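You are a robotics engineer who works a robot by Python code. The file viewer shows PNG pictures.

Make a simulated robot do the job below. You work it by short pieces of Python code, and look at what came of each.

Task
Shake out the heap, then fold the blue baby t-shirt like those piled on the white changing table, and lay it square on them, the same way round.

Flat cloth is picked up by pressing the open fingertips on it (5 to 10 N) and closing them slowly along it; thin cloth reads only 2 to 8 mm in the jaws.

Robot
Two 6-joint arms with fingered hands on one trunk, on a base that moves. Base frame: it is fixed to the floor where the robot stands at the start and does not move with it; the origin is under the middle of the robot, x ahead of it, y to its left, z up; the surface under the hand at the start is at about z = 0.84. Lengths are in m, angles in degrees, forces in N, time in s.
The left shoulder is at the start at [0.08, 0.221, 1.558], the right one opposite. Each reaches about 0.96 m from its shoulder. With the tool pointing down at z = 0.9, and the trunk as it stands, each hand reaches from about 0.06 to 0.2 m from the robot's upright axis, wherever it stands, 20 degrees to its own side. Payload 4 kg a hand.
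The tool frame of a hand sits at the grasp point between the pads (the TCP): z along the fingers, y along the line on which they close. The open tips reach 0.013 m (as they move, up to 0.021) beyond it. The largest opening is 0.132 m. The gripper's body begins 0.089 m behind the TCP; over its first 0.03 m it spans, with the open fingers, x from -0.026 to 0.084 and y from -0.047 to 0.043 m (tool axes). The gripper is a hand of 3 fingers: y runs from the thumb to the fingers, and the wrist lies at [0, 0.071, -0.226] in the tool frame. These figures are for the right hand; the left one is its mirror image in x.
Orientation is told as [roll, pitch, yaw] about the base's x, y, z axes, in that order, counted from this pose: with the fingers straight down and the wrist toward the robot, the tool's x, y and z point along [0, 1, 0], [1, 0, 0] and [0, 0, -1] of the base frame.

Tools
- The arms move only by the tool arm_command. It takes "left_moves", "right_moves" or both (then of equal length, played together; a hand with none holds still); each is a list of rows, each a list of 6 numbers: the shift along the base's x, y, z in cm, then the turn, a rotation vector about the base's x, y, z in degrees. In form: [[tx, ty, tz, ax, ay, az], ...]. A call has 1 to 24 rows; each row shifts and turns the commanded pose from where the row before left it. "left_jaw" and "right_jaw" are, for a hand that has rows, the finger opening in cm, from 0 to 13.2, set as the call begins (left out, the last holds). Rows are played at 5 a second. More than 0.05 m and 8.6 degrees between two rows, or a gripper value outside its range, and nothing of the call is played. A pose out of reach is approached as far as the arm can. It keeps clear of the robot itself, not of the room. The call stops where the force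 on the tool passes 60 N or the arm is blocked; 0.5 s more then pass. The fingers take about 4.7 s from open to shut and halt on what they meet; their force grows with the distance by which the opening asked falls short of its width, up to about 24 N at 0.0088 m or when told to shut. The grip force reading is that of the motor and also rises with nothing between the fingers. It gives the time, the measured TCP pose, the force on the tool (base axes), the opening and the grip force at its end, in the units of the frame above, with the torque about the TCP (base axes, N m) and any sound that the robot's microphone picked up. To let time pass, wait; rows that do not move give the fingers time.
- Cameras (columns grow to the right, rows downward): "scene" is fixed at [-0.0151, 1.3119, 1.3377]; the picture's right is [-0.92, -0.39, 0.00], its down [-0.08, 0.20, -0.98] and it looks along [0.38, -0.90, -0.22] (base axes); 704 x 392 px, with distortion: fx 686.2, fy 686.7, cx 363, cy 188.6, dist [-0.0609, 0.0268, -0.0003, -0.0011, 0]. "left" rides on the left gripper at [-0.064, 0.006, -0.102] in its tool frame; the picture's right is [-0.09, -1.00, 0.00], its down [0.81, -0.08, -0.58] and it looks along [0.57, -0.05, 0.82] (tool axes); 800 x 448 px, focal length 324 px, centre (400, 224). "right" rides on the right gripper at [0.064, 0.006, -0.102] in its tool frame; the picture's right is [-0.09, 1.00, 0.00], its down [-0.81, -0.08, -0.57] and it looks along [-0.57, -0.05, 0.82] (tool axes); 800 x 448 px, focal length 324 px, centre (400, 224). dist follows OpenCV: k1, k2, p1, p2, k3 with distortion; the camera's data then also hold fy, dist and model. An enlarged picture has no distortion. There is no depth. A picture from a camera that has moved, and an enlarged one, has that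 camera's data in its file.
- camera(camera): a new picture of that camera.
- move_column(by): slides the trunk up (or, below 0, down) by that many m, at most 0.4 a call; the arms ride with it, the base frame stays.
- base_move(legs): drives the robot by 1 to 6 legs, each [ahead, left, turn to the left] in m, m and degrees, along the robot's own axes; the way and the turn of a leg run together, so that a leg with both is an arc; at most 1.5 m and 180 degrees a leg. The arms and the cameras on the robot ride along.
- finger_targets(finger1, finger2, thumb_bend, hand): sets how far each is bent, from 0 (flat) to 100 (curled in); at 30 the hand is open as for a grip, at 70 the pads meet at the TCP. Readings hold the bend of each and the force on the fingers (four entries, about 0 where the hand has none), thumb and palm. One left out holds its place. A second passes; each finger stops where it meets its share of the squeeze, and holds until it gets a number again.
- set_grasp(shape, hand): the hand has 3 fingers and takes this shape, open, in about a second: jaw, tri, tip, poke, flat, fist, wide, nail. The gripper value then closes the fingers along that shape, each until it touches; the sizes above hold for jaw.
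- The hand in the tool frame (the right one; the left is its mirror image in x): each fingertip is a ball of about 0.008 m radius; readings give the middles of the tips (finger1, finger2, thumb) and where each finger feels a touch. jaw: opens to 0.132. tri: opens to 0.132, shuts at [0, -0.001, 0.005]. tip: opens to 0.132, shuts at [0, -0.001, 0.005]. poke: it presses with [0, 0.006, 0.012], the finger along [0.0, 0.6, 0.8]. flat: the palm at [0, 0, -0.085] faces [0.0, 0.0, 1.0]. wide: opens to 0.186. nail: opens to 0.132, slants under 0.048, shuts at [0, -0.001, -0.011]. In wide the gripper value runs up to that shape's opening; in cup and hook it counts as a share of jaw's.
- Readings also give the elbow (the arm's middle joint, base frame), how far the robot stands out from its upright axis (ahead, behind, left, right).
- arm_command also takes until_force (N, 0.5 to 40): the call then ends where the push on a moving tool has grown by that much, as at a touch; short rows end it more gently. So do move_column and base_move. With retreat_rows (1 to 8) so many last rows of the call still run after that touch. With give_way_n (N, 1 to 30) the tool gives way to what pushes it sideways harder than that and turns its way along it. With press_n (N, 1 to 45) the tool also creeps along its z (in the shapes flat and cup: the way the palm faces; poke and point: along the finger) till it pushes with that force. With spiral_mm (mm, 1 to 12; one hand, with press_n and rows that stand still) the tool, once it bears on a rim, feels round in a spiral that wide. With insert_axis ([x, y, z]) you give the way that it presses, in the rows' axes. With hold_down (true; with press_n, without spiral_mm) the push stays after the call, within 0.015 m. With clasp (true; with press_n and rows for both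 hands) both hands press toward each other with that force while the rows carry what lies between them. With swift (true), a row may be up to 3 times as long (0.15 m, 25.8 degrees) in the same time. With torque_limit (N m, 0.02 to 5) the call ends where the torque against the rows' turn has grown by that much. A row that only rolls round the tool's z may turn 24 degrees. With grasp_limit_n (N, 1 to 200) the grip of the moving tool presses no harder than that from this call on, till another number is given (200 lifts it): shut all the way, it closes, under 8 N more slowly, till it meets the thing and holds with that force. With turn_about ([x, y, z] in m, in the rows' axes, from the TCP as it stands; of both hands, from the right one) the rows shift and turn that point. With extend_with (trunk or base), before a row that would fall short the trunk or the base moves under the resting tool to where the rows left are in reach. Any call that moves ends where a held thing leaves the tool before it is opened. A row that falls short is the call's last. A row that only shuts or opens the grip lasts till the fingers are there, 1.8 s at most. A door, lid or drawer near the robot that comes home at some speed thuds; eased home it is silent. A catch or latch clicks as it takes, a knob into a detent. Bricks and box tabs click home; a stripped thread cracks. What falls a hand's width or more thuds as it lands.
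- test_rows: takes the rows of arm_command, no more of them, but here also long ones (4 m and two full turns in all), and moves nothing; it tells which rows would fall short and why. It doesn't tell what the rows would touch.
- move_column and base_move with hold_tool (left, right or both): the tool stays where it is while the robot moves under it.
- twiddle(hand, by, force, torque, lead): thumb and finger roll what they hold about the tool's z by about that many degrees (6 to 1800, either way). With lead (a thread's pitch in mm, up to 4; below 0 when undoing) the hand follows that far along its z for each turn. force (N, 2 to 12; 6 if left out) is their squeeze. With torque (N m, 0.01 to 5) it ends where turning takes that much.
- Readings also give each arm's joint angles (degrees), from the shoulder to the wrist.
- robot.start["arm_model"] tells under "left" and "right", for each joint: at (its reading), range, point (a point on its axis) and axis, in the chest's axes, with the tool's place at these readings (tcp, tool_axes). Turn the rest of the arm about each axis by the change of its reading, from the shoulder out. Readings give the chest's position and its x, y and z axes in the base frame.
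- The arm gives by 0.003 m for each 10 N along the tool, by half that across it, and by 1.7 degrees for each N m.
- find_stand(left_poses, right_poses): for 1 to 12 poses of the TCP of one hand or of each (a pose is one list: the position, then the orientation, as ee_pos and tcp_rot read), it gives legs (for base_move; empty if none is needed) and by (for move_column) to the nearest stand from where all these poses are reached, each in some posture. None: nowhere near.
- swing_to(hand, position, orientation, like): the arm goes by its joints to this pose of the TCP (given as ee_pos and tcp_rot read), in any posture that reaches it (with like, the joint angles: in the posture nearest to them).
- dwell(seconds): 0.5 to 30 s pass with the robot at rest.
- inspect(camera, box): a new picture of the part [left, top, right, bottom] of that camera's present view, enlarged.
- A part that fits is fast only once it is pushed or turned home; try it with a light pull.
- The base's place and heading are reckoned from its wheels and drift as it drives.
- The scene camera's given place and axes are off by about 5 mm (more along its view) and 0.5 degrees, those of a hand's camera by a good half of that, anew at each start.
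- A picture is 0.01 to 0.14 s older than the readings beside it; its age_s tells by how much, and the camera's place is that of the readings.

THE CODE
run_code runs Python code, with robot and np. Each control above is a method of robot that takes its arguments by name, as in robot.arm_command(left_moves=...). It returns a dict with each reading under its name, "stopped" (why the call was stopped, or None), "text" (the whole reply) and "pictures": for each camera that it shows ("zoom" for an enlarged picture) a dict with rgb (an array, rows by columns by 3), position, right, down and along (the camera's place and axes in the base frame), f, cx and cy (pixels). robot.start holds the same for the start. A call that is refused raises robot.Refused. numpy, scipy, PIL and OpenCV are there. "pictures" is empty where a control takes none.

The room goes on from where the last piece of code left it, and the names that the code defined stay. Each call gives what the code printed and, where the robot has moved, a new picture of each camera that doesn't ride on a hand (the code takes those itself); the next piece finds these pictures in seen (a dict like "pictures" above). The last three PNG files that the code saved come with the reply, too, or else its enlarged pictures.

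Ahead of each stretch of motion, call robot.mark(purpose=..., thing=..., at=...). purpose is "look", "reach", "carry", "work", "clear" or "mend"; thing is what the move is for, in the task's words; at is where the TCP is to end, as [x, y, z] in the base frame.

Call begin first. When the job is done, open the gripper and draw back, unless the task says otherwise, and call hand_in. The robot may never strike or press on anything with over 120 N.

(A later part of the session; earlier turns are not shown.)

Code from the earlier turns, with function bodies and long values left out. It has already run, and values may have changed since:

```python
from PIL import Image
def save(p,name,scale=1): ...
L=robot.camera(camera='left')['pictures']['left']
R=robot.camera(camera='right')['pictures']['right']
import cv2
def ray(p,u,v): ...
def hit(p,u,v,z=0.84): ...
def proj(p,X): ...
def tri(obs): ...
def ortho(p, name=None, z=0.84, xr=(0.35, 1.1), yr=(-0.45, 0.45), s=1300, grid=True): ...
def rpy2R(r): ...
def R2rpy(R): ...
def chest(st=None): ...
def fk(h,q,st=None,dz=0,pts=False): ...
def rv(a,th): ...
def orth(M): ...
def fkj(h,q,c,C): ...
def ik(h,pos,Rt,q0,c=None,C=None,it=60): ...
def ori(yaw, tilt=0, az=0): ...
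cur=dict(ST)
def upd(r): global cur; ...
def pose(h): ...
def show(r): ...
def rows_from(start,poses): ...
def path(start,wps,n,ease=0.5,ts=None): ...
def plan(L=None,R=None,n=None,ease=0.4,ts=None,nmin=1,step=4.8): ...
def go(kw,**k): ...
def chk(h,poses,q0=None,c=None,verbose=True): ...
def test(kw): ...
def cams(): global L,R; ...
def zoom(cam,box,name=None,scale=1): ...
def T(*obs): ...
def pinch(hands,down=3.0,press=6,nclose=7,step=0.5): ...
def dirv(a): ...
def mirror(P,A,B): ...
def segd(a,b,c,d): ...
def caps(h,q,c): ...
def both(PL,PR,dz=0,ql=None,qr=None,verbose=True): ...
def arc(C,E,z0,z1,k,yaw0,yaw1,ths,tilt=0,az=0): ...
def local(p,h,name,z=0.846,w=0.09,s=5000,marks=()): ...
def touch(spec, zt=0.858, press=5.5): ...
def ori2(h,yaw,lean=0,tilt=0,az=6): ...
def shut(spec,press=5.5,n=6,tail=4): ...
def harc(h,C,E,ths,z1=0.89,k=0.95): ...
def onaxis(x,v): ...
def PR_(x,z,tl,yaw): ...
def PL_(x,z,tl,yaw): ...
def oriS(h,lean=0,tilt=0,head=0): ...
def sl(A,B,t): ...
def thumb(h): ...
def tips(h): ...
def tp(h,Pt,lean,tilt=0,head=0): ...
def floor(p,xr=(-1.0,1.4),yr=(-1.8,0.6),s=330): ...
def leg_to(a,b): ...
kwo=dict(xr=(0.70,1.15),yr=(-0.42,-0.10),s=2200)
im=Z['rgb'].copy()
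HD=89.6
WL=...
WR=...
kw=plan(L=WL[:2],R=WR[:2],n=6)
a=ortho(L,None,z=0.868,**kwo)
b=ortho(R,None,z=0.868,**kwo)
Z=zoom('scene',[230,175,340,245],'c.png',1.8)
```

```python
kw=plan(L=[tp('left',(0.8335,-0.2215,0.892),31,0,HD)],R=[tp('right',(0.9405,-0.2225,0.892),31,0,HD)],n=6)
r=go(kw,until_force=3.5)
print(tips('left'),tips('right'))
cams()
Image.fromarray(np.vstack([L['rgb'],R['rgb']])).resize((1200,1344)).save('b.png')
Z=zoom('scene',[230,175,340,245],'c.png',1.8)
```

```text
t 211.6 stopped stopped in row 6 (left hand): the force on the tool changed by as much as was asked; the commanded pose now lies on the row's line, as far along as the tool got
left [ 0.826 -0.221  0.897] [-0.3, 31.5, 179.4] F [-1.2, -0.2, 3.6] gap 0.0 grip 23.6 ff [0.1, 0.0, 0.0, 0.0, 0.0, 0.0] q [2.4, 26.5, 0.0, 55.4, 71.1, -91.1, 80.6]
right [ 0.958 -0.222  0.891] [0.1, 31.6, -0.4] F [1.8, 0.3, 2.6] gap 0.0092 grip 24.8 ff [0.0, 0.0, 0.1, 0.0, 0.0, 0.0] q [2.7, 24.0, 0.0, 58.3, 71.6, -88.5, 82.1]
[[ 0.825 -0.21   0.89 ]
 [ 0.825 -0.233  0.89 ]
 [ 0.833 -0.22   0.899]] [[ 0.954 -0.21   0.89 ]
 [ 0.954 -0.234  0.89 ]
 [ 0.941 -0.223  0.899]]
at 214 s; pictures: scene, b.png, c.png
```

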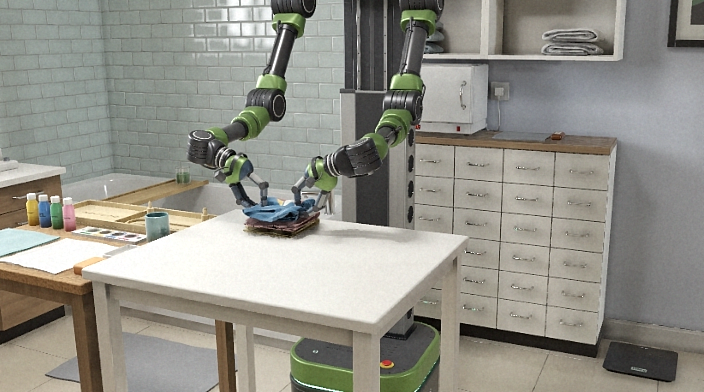

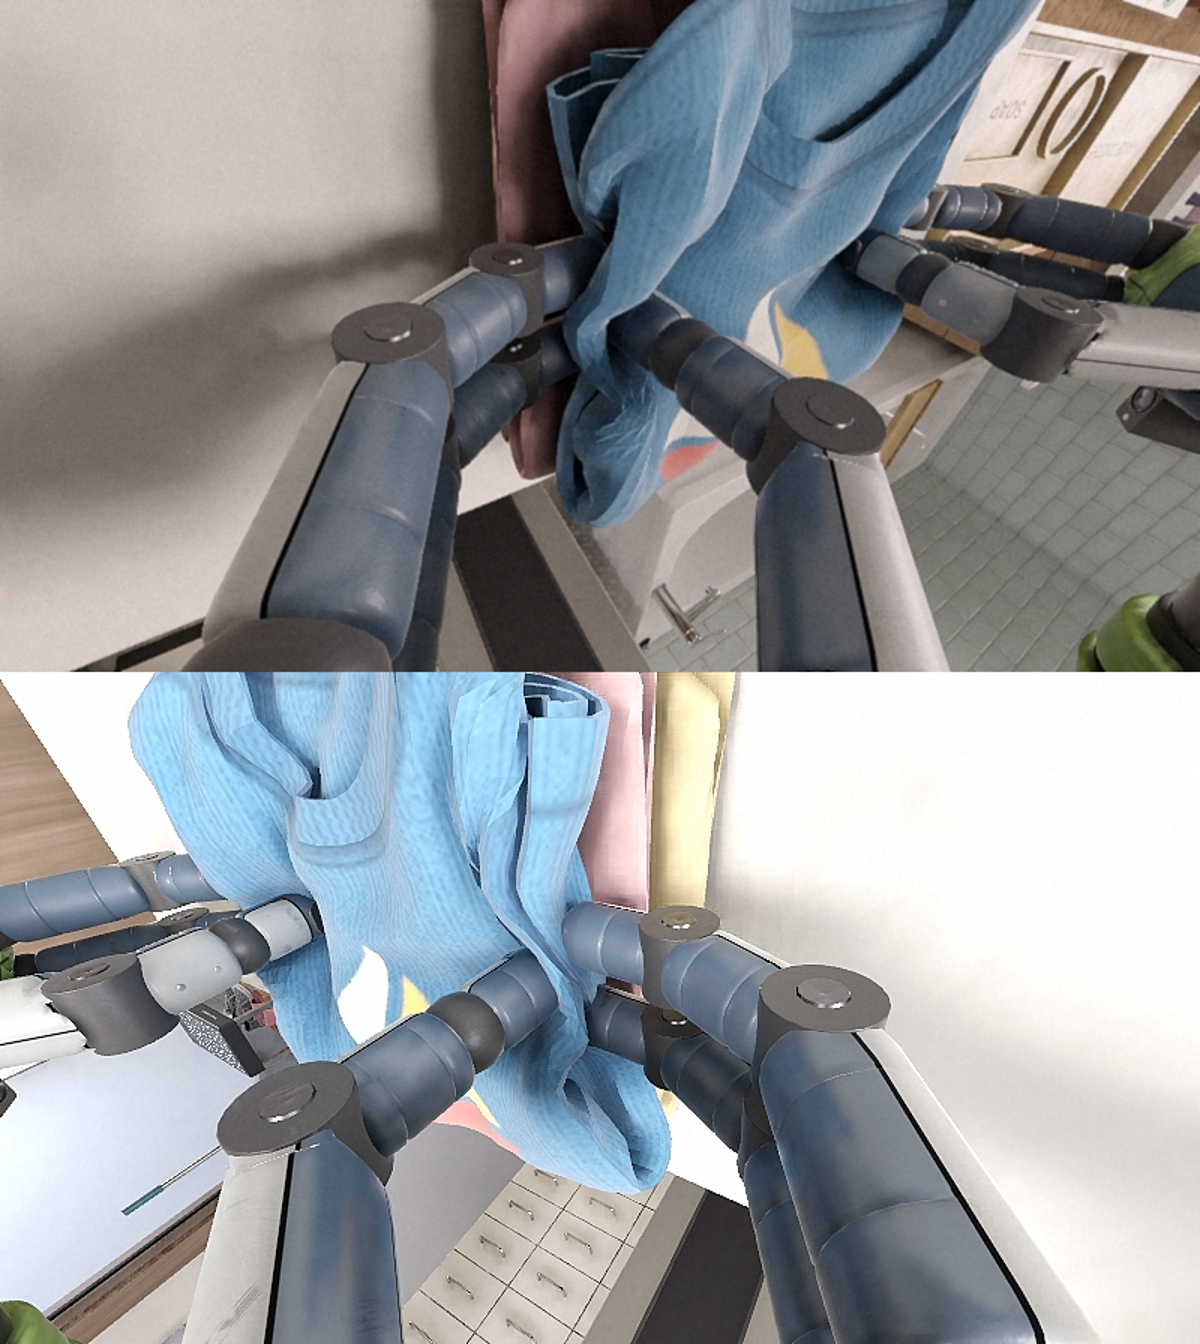

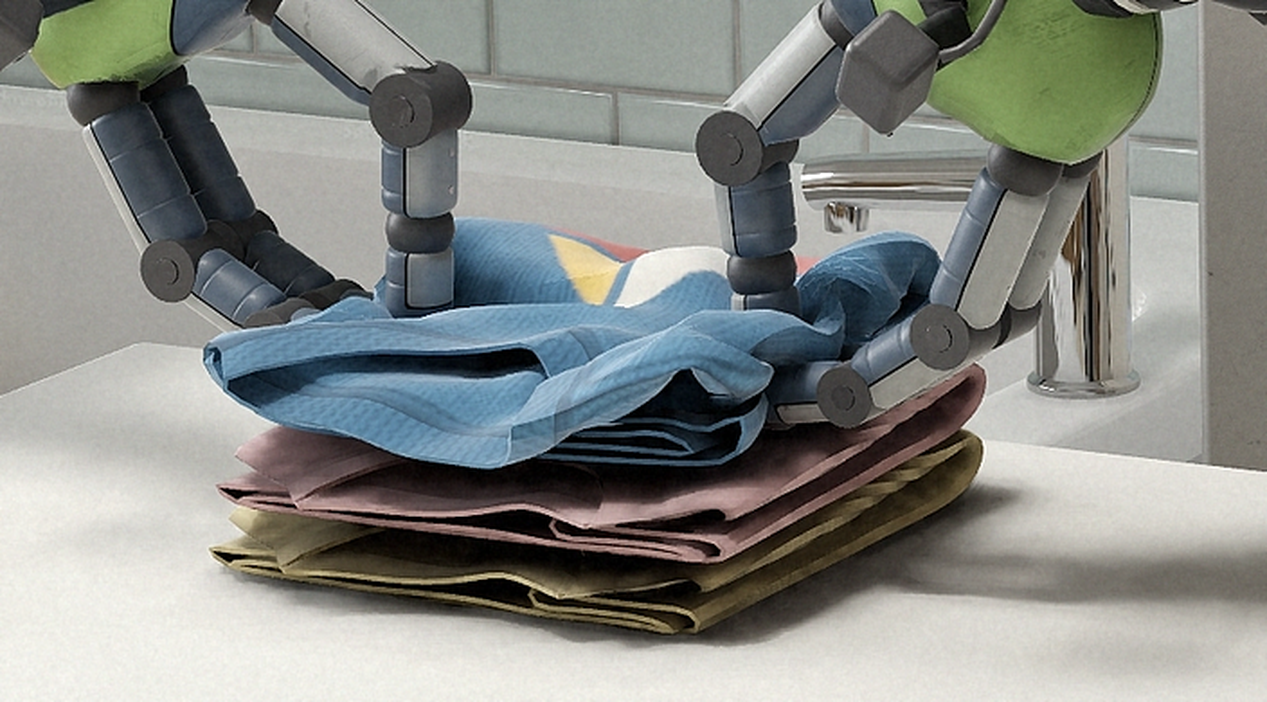

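```python
kw={}
leans=[24,18.5,14.5,12,10,8.8,8,7.5]
for h in('left','right'):
    Pt=thumb(h)+[0,0,0.0005];ft=np.array(cur[h+'_fingertips'][2])
    ps=[]
    for i,l in enumerate(leans):
        t=min(1,(i+1)/7)
        f=ft+(np.array([0,-0.029,0.004])-ft)*t
        Q=oriS(h,l,0,HD);ps.append((Pt-Q@f,Q))
    kw[h+'_moves']=rows_from(pose(h),ps)
print(np.round(kw['left_moves'],2));print(np.round(kw['right_moves'],2))
robot.mark(purpose='clear',thing='let go of the folded blue t-shirt on the pile',at=[0.805,-0.221,0.899])
r=go(kw,left_jaw=4.0,right_jaw=4.0)
print(tips('left'),tips('right'))
cams()
Image.fromarray(np.vstack([L['rgb'],R['rgb']])).resize((1200,1344)).save('b.png')
Z=zoom('scene',[230,175,340,245],'c.png',1.8)
kwo=dict(xr=(0.77,1.0),yr=(-0.35,-0.11),s=2900)
a=ortho(L,None,z=0.892,**kwo);b=ortho(R,None,z=0.892,**kwo)
Image.fromarray(np.hstack([a,b])).save('a.png')
```

```text
[[-0.31  0.01  0.05 -0.2   7.5   0.06]
 [-0.31  0.02  0.03  0.04  5.5  -0.  ]
 [-0.31  0.02  0.04  0.03  4.   -0.  ]
 [-0.31  0.02  0.03  0.02  2.5  -0.  ]
 [-0.31  0.02  0.04  0.01  2.    0.  ]
 [-0.31  0.02  0.02  0.01  1.2  -0.  ]
 [-0.31  0.02  0.02  0.01  0.8   0.  ]
 [ 0.   -0.    0.03  0.    0.5   0.  ]]
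[[ 0.23 -0.01  0.25 -0.14 -7.6   0.05]
 [ 0.19 -0.01  0.16 -0.04 -5.5  -0.  ]
 [ 0.17 -0.01  0.14 -0.03 -4.    0.  ]
 [ 0.16 -0.01  0.09 -0.02 -2.5  -0.  ]
 [ 0.15 -0.01  0.08 -0.01 -2.    0.  ]
 [ 0.15 -0.01  0.05 -0.01 -1.2   0.  ]
 [ 0.15 -0.01  0.04 -0.01 -0.8  -0.  ]
 [-0.    0.    0.03 -0.   -0.5  -0.  ]]
t 215.9 stopped None
left [ 0.804 -0.222  0.899] [0.4, 7.3, 179.6] F [0.3, 0.9, 1.3] gap 0.041 grip 0.0 ff [0.0, 0.0, 0.0, 0.0, 0.0, 0.1] q [-3.8, 24.8, 0.0, 68.4, 47.3, -90.8, 94.1]
right [ 0.969 -0.223  0.9  ] [0.0, 7.2, -0.3] F [0.1, -0.1, 0.2] gap 0.0398 grip 0.0 ff [0.0, 0.0, 0.1, 0.1, 0.0, 0.1] q [-4.8, 22.7, 0.0, 71.7, 46.8, -88.3, 97.4]
[[ 0.778 -0.21   0.89 ]
 [ 0.776 -0.233  0.891]
 [ 0.834 -0.222  0.9  ]] [[ 0.997 -0.212  0.892]
 [ 0.996 -0.235  0.891]
 [ 0.94  -0.224  0.9  ]]
at 218 s; pictures: scene, b.png, c.png, a.png
```

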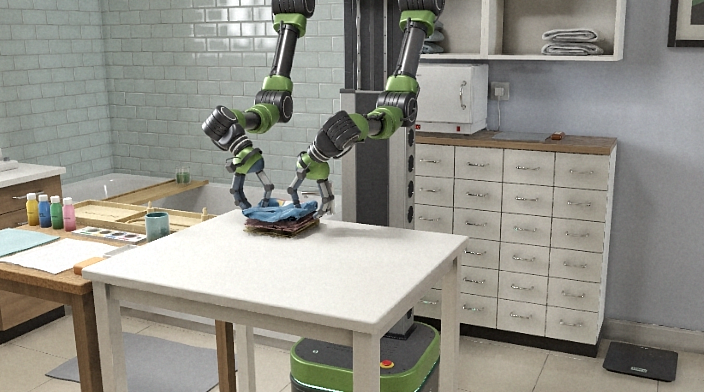

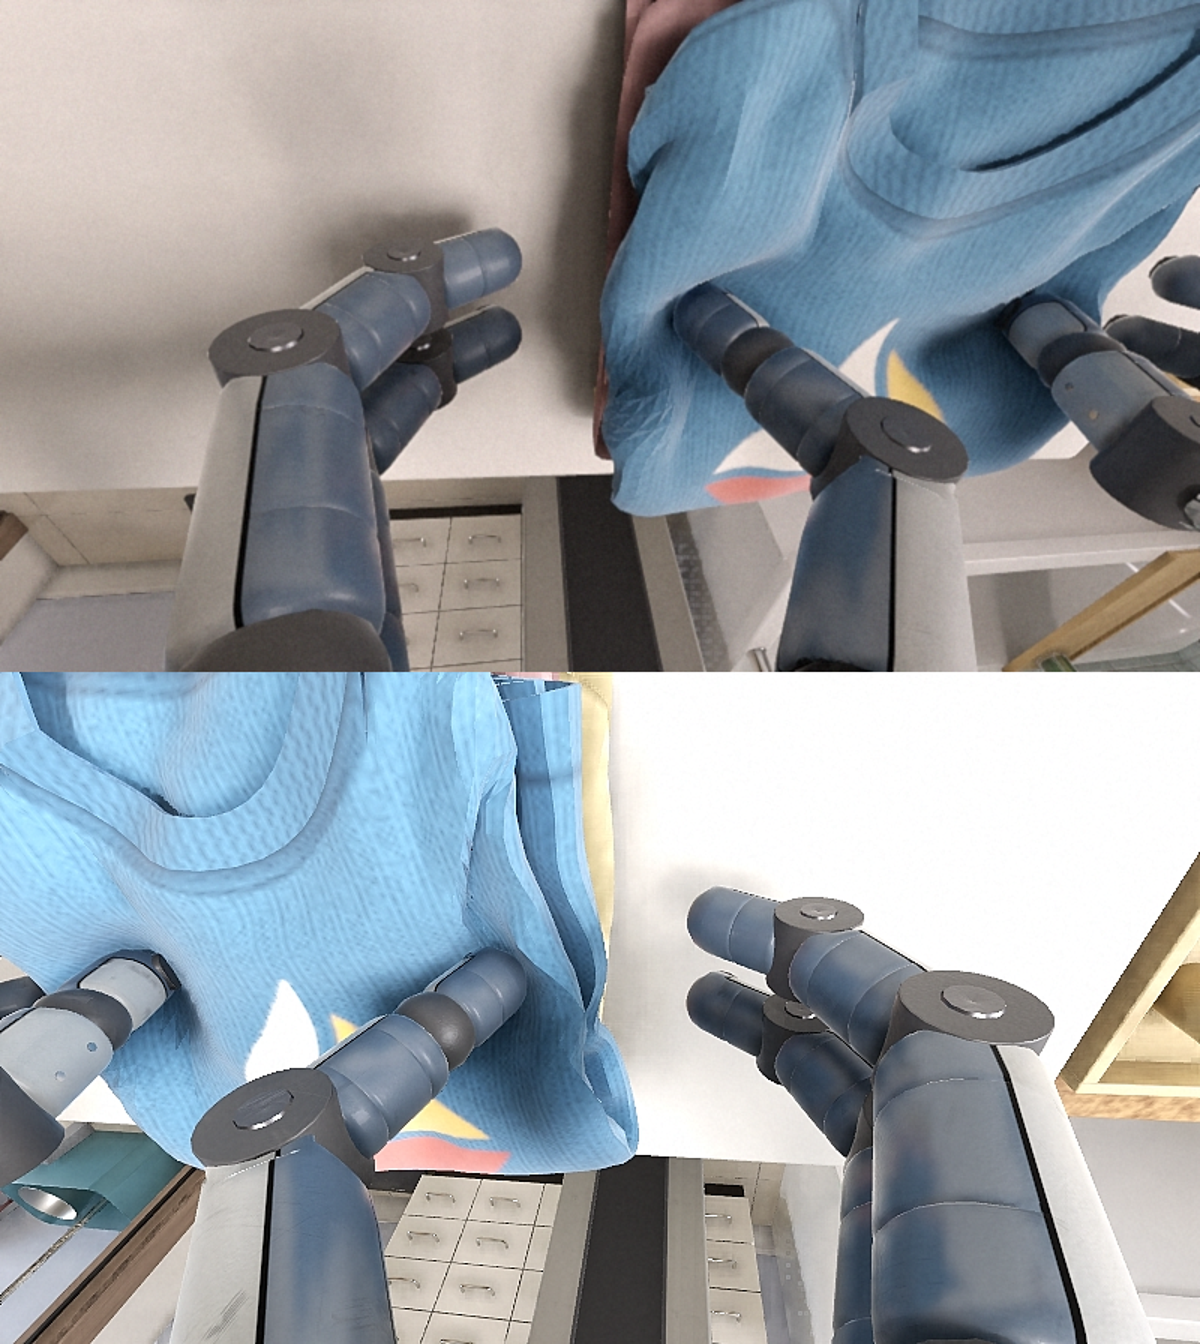

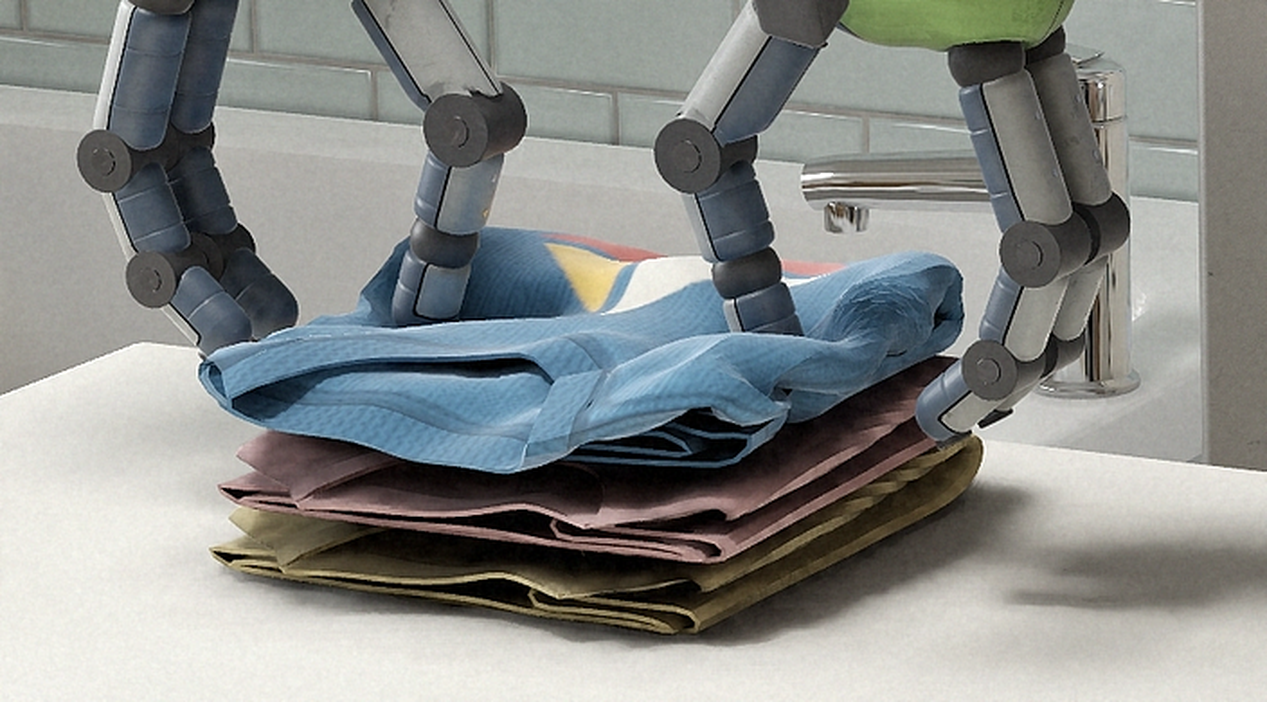

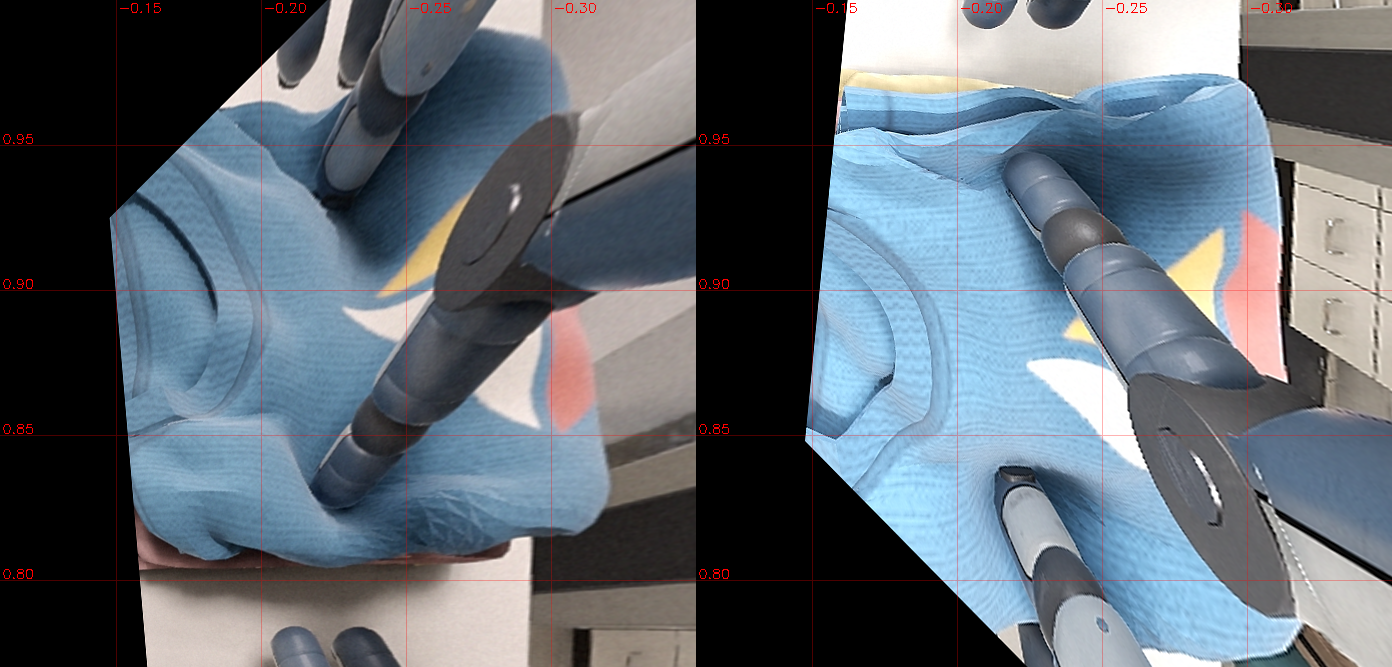

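```python
FT={h:np.array(cur[h+'_fingertips'][2]) for h in('left','right')}
robot.mark(purpose='work',thing='smooth the side edges of the blue t-shirt on the pile',at=[0.79,-0.224,0.898])
kw=plan(L=[tp('left',(0.819,-0.224,0.898),7,0,HD)],R=[tp('right',(0.962,-0.226,0.897),7,0,HD)],n=5)
r=go(kw)
robot.mark(purpose='clear',thing='blue t-shirt on the pile',at=[0.79,-0.245,0.975])
kw=plan(L=[tp('left',(0.817,-0.225,0.925),7,3,HD),tp('left',(0.82,-0.24,0.975),7,18,HD)],R=[tp('right',(0.964,-0.227,0.925),7,3,HD),tp('right',(0.96,-0.24,0.975),7,18,HD)],n=6)
r=go(kw)
cams()
Image.fromarray(np.vstack([L['rgb'],R['rgb']])).resize((1200,1344)).save('b.png')
Z=zoom('scene',[230,175,340,245],'c.png',1.8)
a=ortho(L,None,z=0.895,**kwo);b=ortho(R,None,z=0.895,**kwo)
Image.fromarray(np.hstack([a,b])).save('a.png')
```

```text
t 219.2 stopped None
left [ 0.79  -0.223  0.898] [0.0, 7.3, 179.5] F [4.3, 0.4, 2.3] gap 0.0417 grip 0.1 ff [0.1, 0.0, 0.0, 0.0, 0.1, 0.1] q [-2.3, 24.2, 0.0, 69.1, 47.4, -91.7, 92.7]
right [ 0.99  -0.226  0.898] [0.0, 7.4, -0.3] F [-4.6, -0.3, 1.5] gap 0.0422 grip 0.1 ff [0.1, 0.0, 0.0, 0.0, 0.1, 0.1] q [-2.5, 22.1, 0.0, 72.3, 47.3, -90.0, 95.8]
t 221.3 stopped None
left [ 0.789 -0.24   0.975] [-18.3, 6.3, 177.7] F [-0.1, 0.5, 0.4] gap 0.041 grip 0.0 ff [0.0, 0.0, 0.0, 0.1, 0.0, 0.0] q [-2.7, 11.8, 0.0, 98.2, 46.2, -90.3, 92.1]
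right [ 0.991 -0.239  0.975] [18.2, 6.3, 1.6] F [0.9, -0.5, -0.9] gap 0.0389 grip 0.0 ff [0.0, 0.0, 0.1, 0.1, 0.0, 0.0] q [-3.4, 10.6, 0.0, 99.9, 44.9, -88.2, 95.0]
at 221 s; pictures: scene, b.png, c.png, a.png
```

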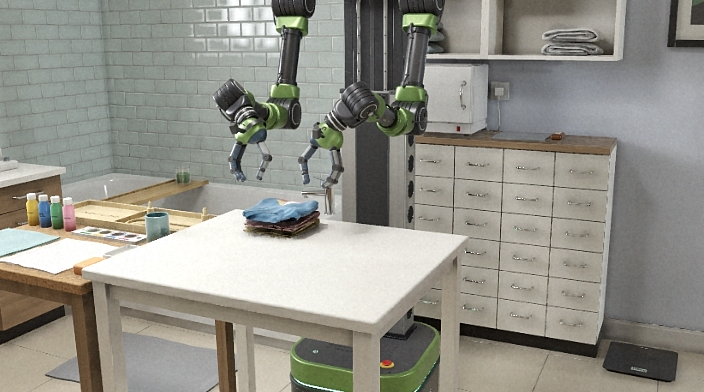

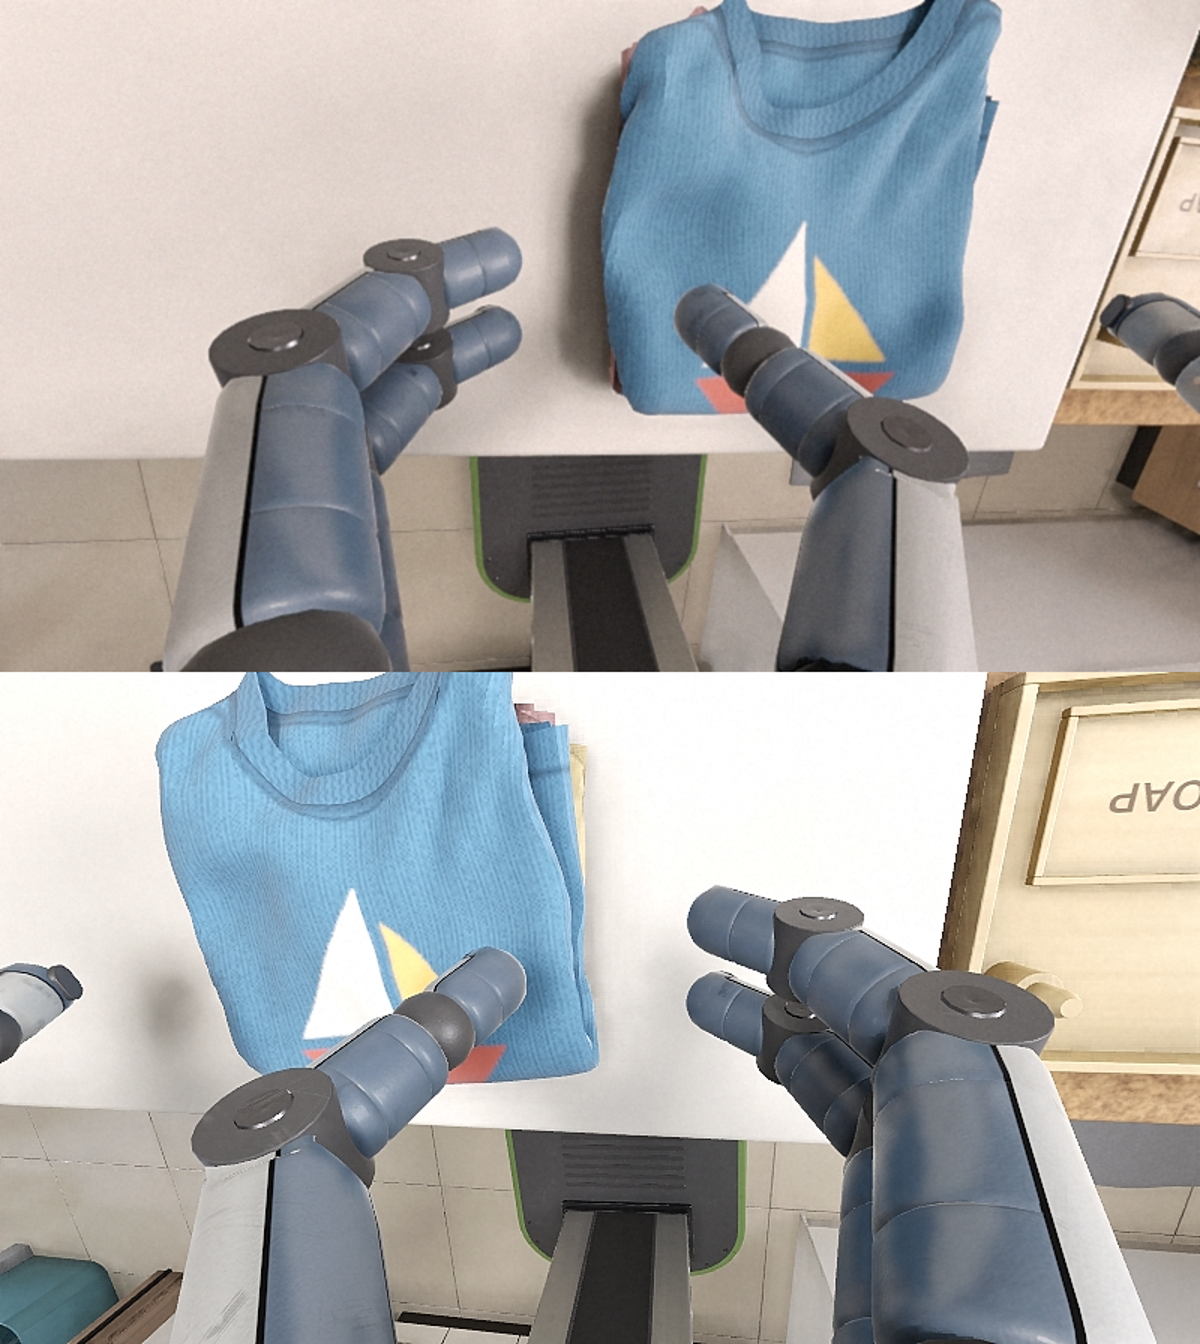

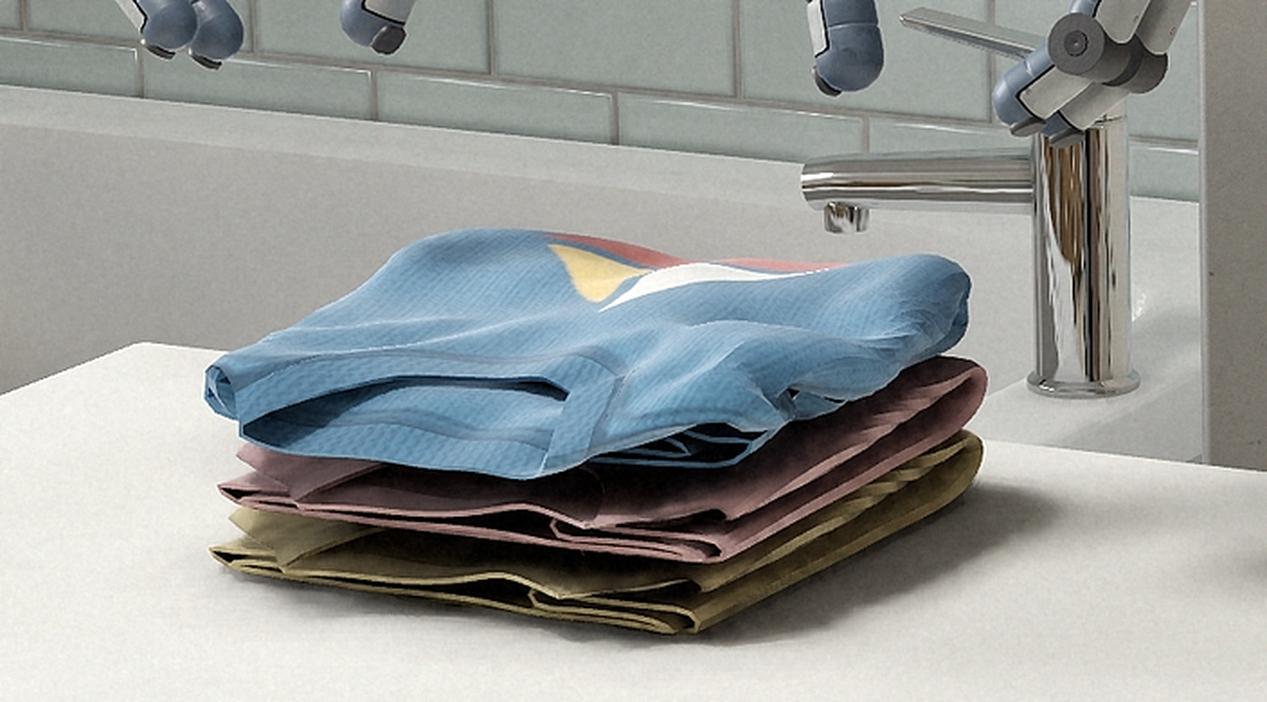

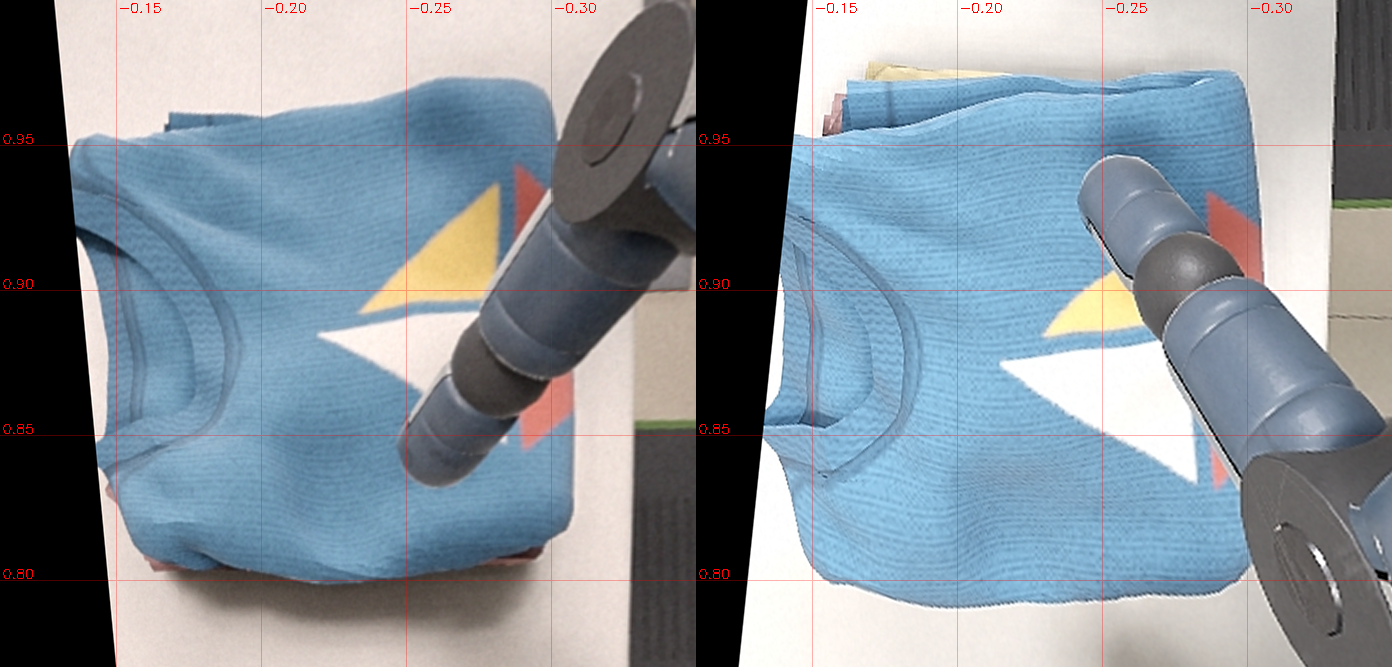

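```python
WL=[((0.775,-0.265,1.02),oriS('left',7,22,HD)),((0.73,-0.33,1.05),oriS('left',7,28,HD))]
WR=[((1.005,-0.265,1.02),oriS('right',7,22,HD)),((1.05,-0.33,1.05),oriS('right',7,28,HD))]
kw=plan(L=WL,R=WR,nmin=9)
t=robot.test_rows(**kw)['text'];print(t)
if 'every row is in reach' in t:
    robot.mark(purpose='clear',thing='blue t-shirt on the pile',at=[0.73,-0.33,1.05])
    r=go(kw,left_jaw=10,right_jaw=10)
    cams()
    Image.fromarray(np.vstack([L['rgb'],R['rgb']])).resize((1200,1344)).save('b.png')
    Z=zoom('scene',[230,175,340,245],'c.png',1.8)
    a=ortho(L,None,z=0.895,**kwo);b=ortho(R,None,z=0.895,**kwo)
    Image.fromarray(np.hstack([a,b])).save('a.png')
```

```text
every row is in reach
left fingertips at the last pose, as now bent (base frame): [[0.703, -0.316, 1.048], [0.703, -0.337, 1.037], [0.759, -0.33, 1.05]]
right fingertips at the last pose, as now bent (base frame): [[1.077, -0.316, 1.048], [1.076, -0.337, 1.037], [1.02, -0.33, 1.049]]
t 223.6 stopped None
left [ 0.73  -0.331  1.05 ] [-28.0, 6.3, 176.2] F [0.1, 0.6, -0.2] gap 0.1 grip 0.0 ff [0.0, 0.0, 0.0, 0.0, 0.0, 0.0] q [7.5, -2.1, 0.0, 125.8, 51.8, -99.8, 89.2]
right [ 1.049 -0.331  1.05 ] [28.0, 6.0, 2.7] F [0.7, -0.7, -0.7] gap 0.1012 grip 0.0 ff [0.0, 0.0, 0.0, 0.1, 0.0, 0.0] q [5.3, -4.2, 0.0, 128.0, 48.8, -96.3, 92.3]
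at 224 s; pictures: scene, b.png, c.png, a.png
```

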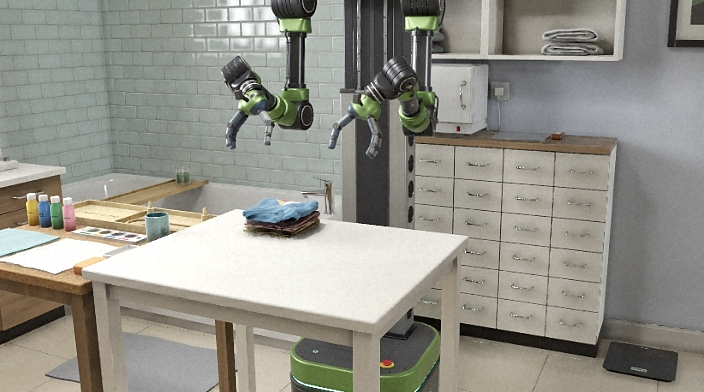

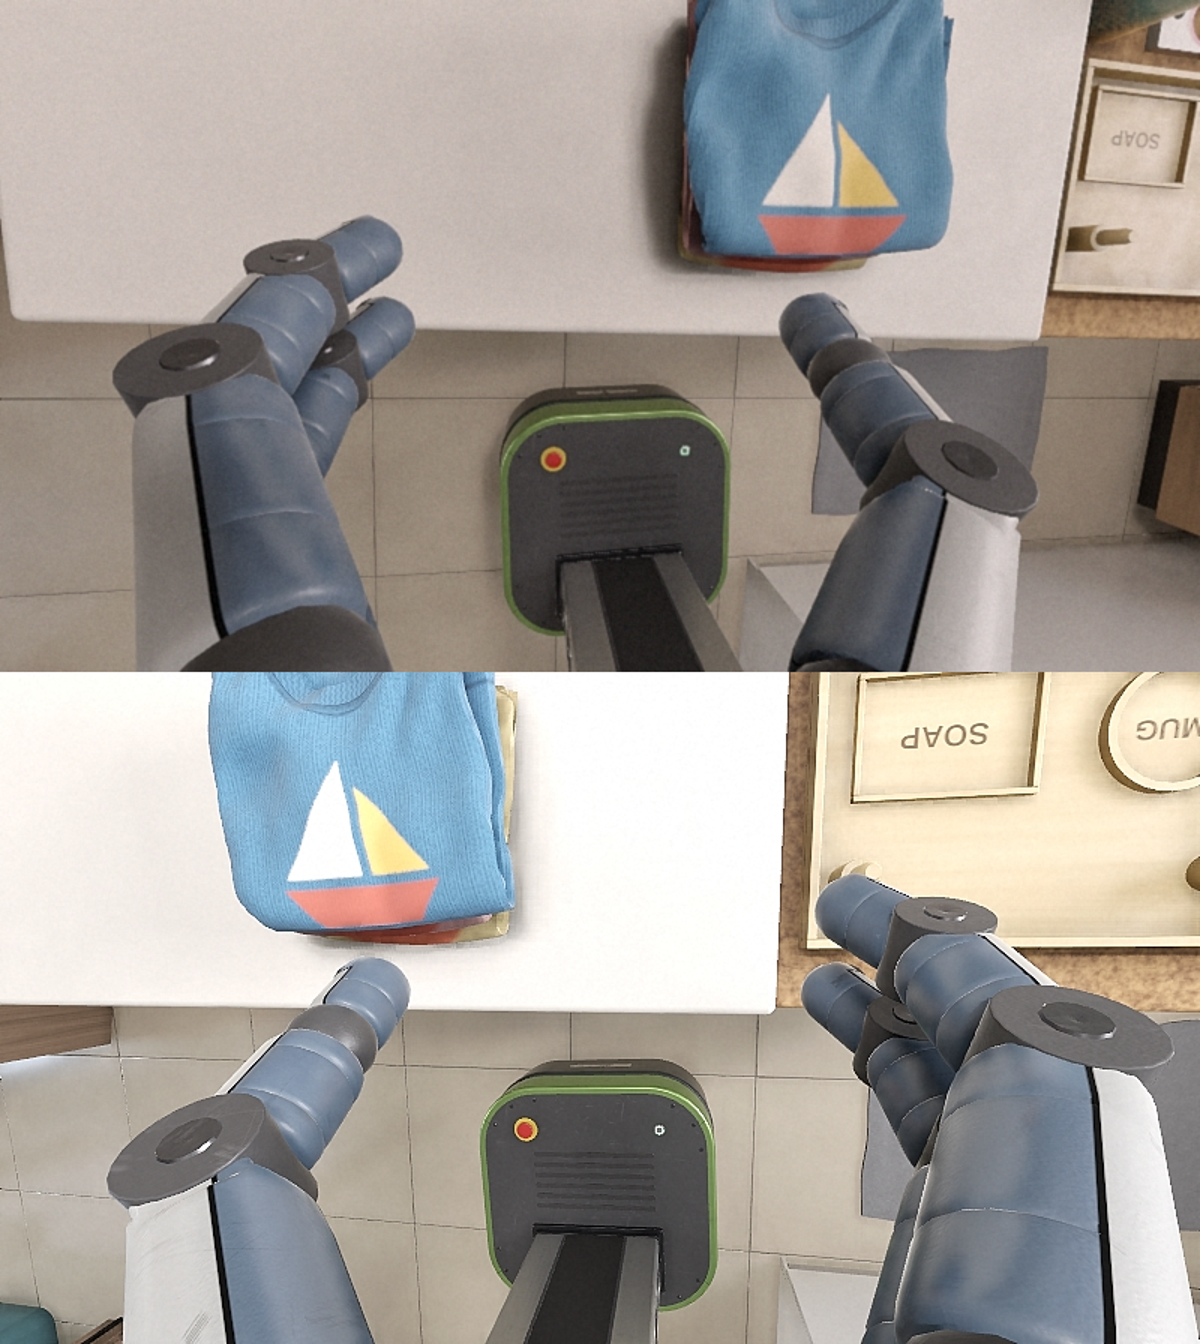

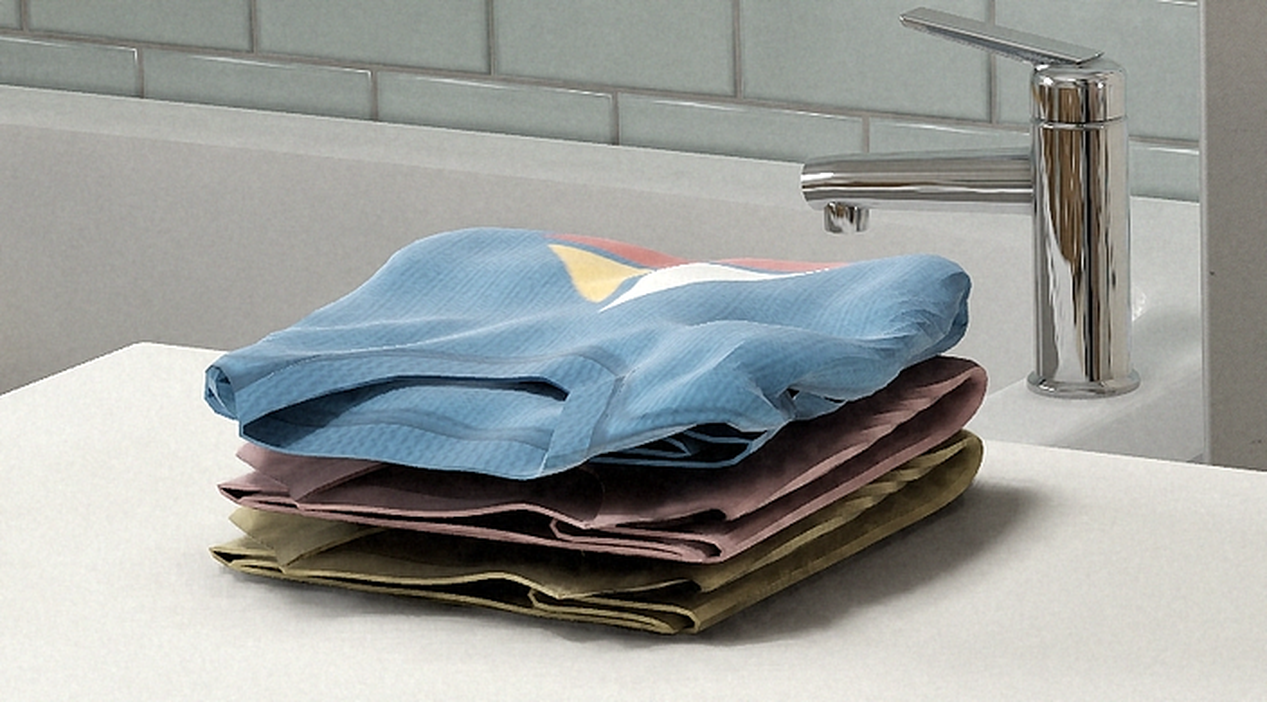

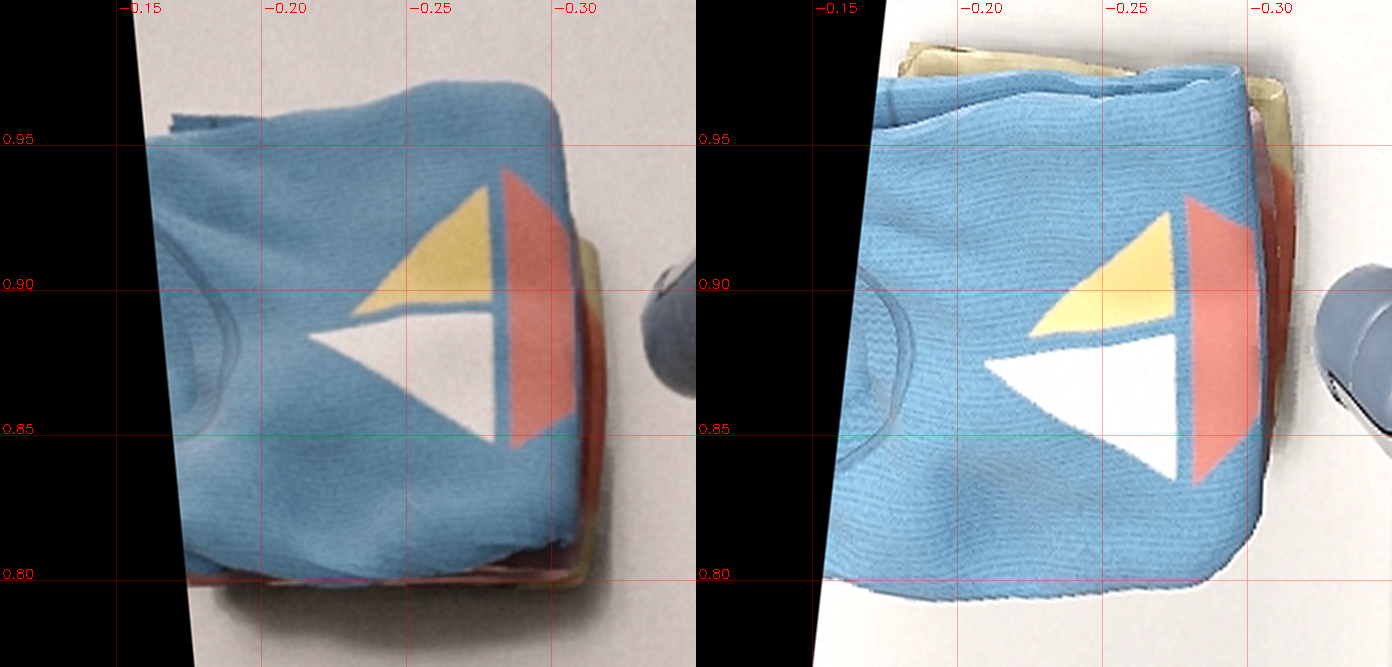

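Request:
hand_in()

```text
Handed in.
```

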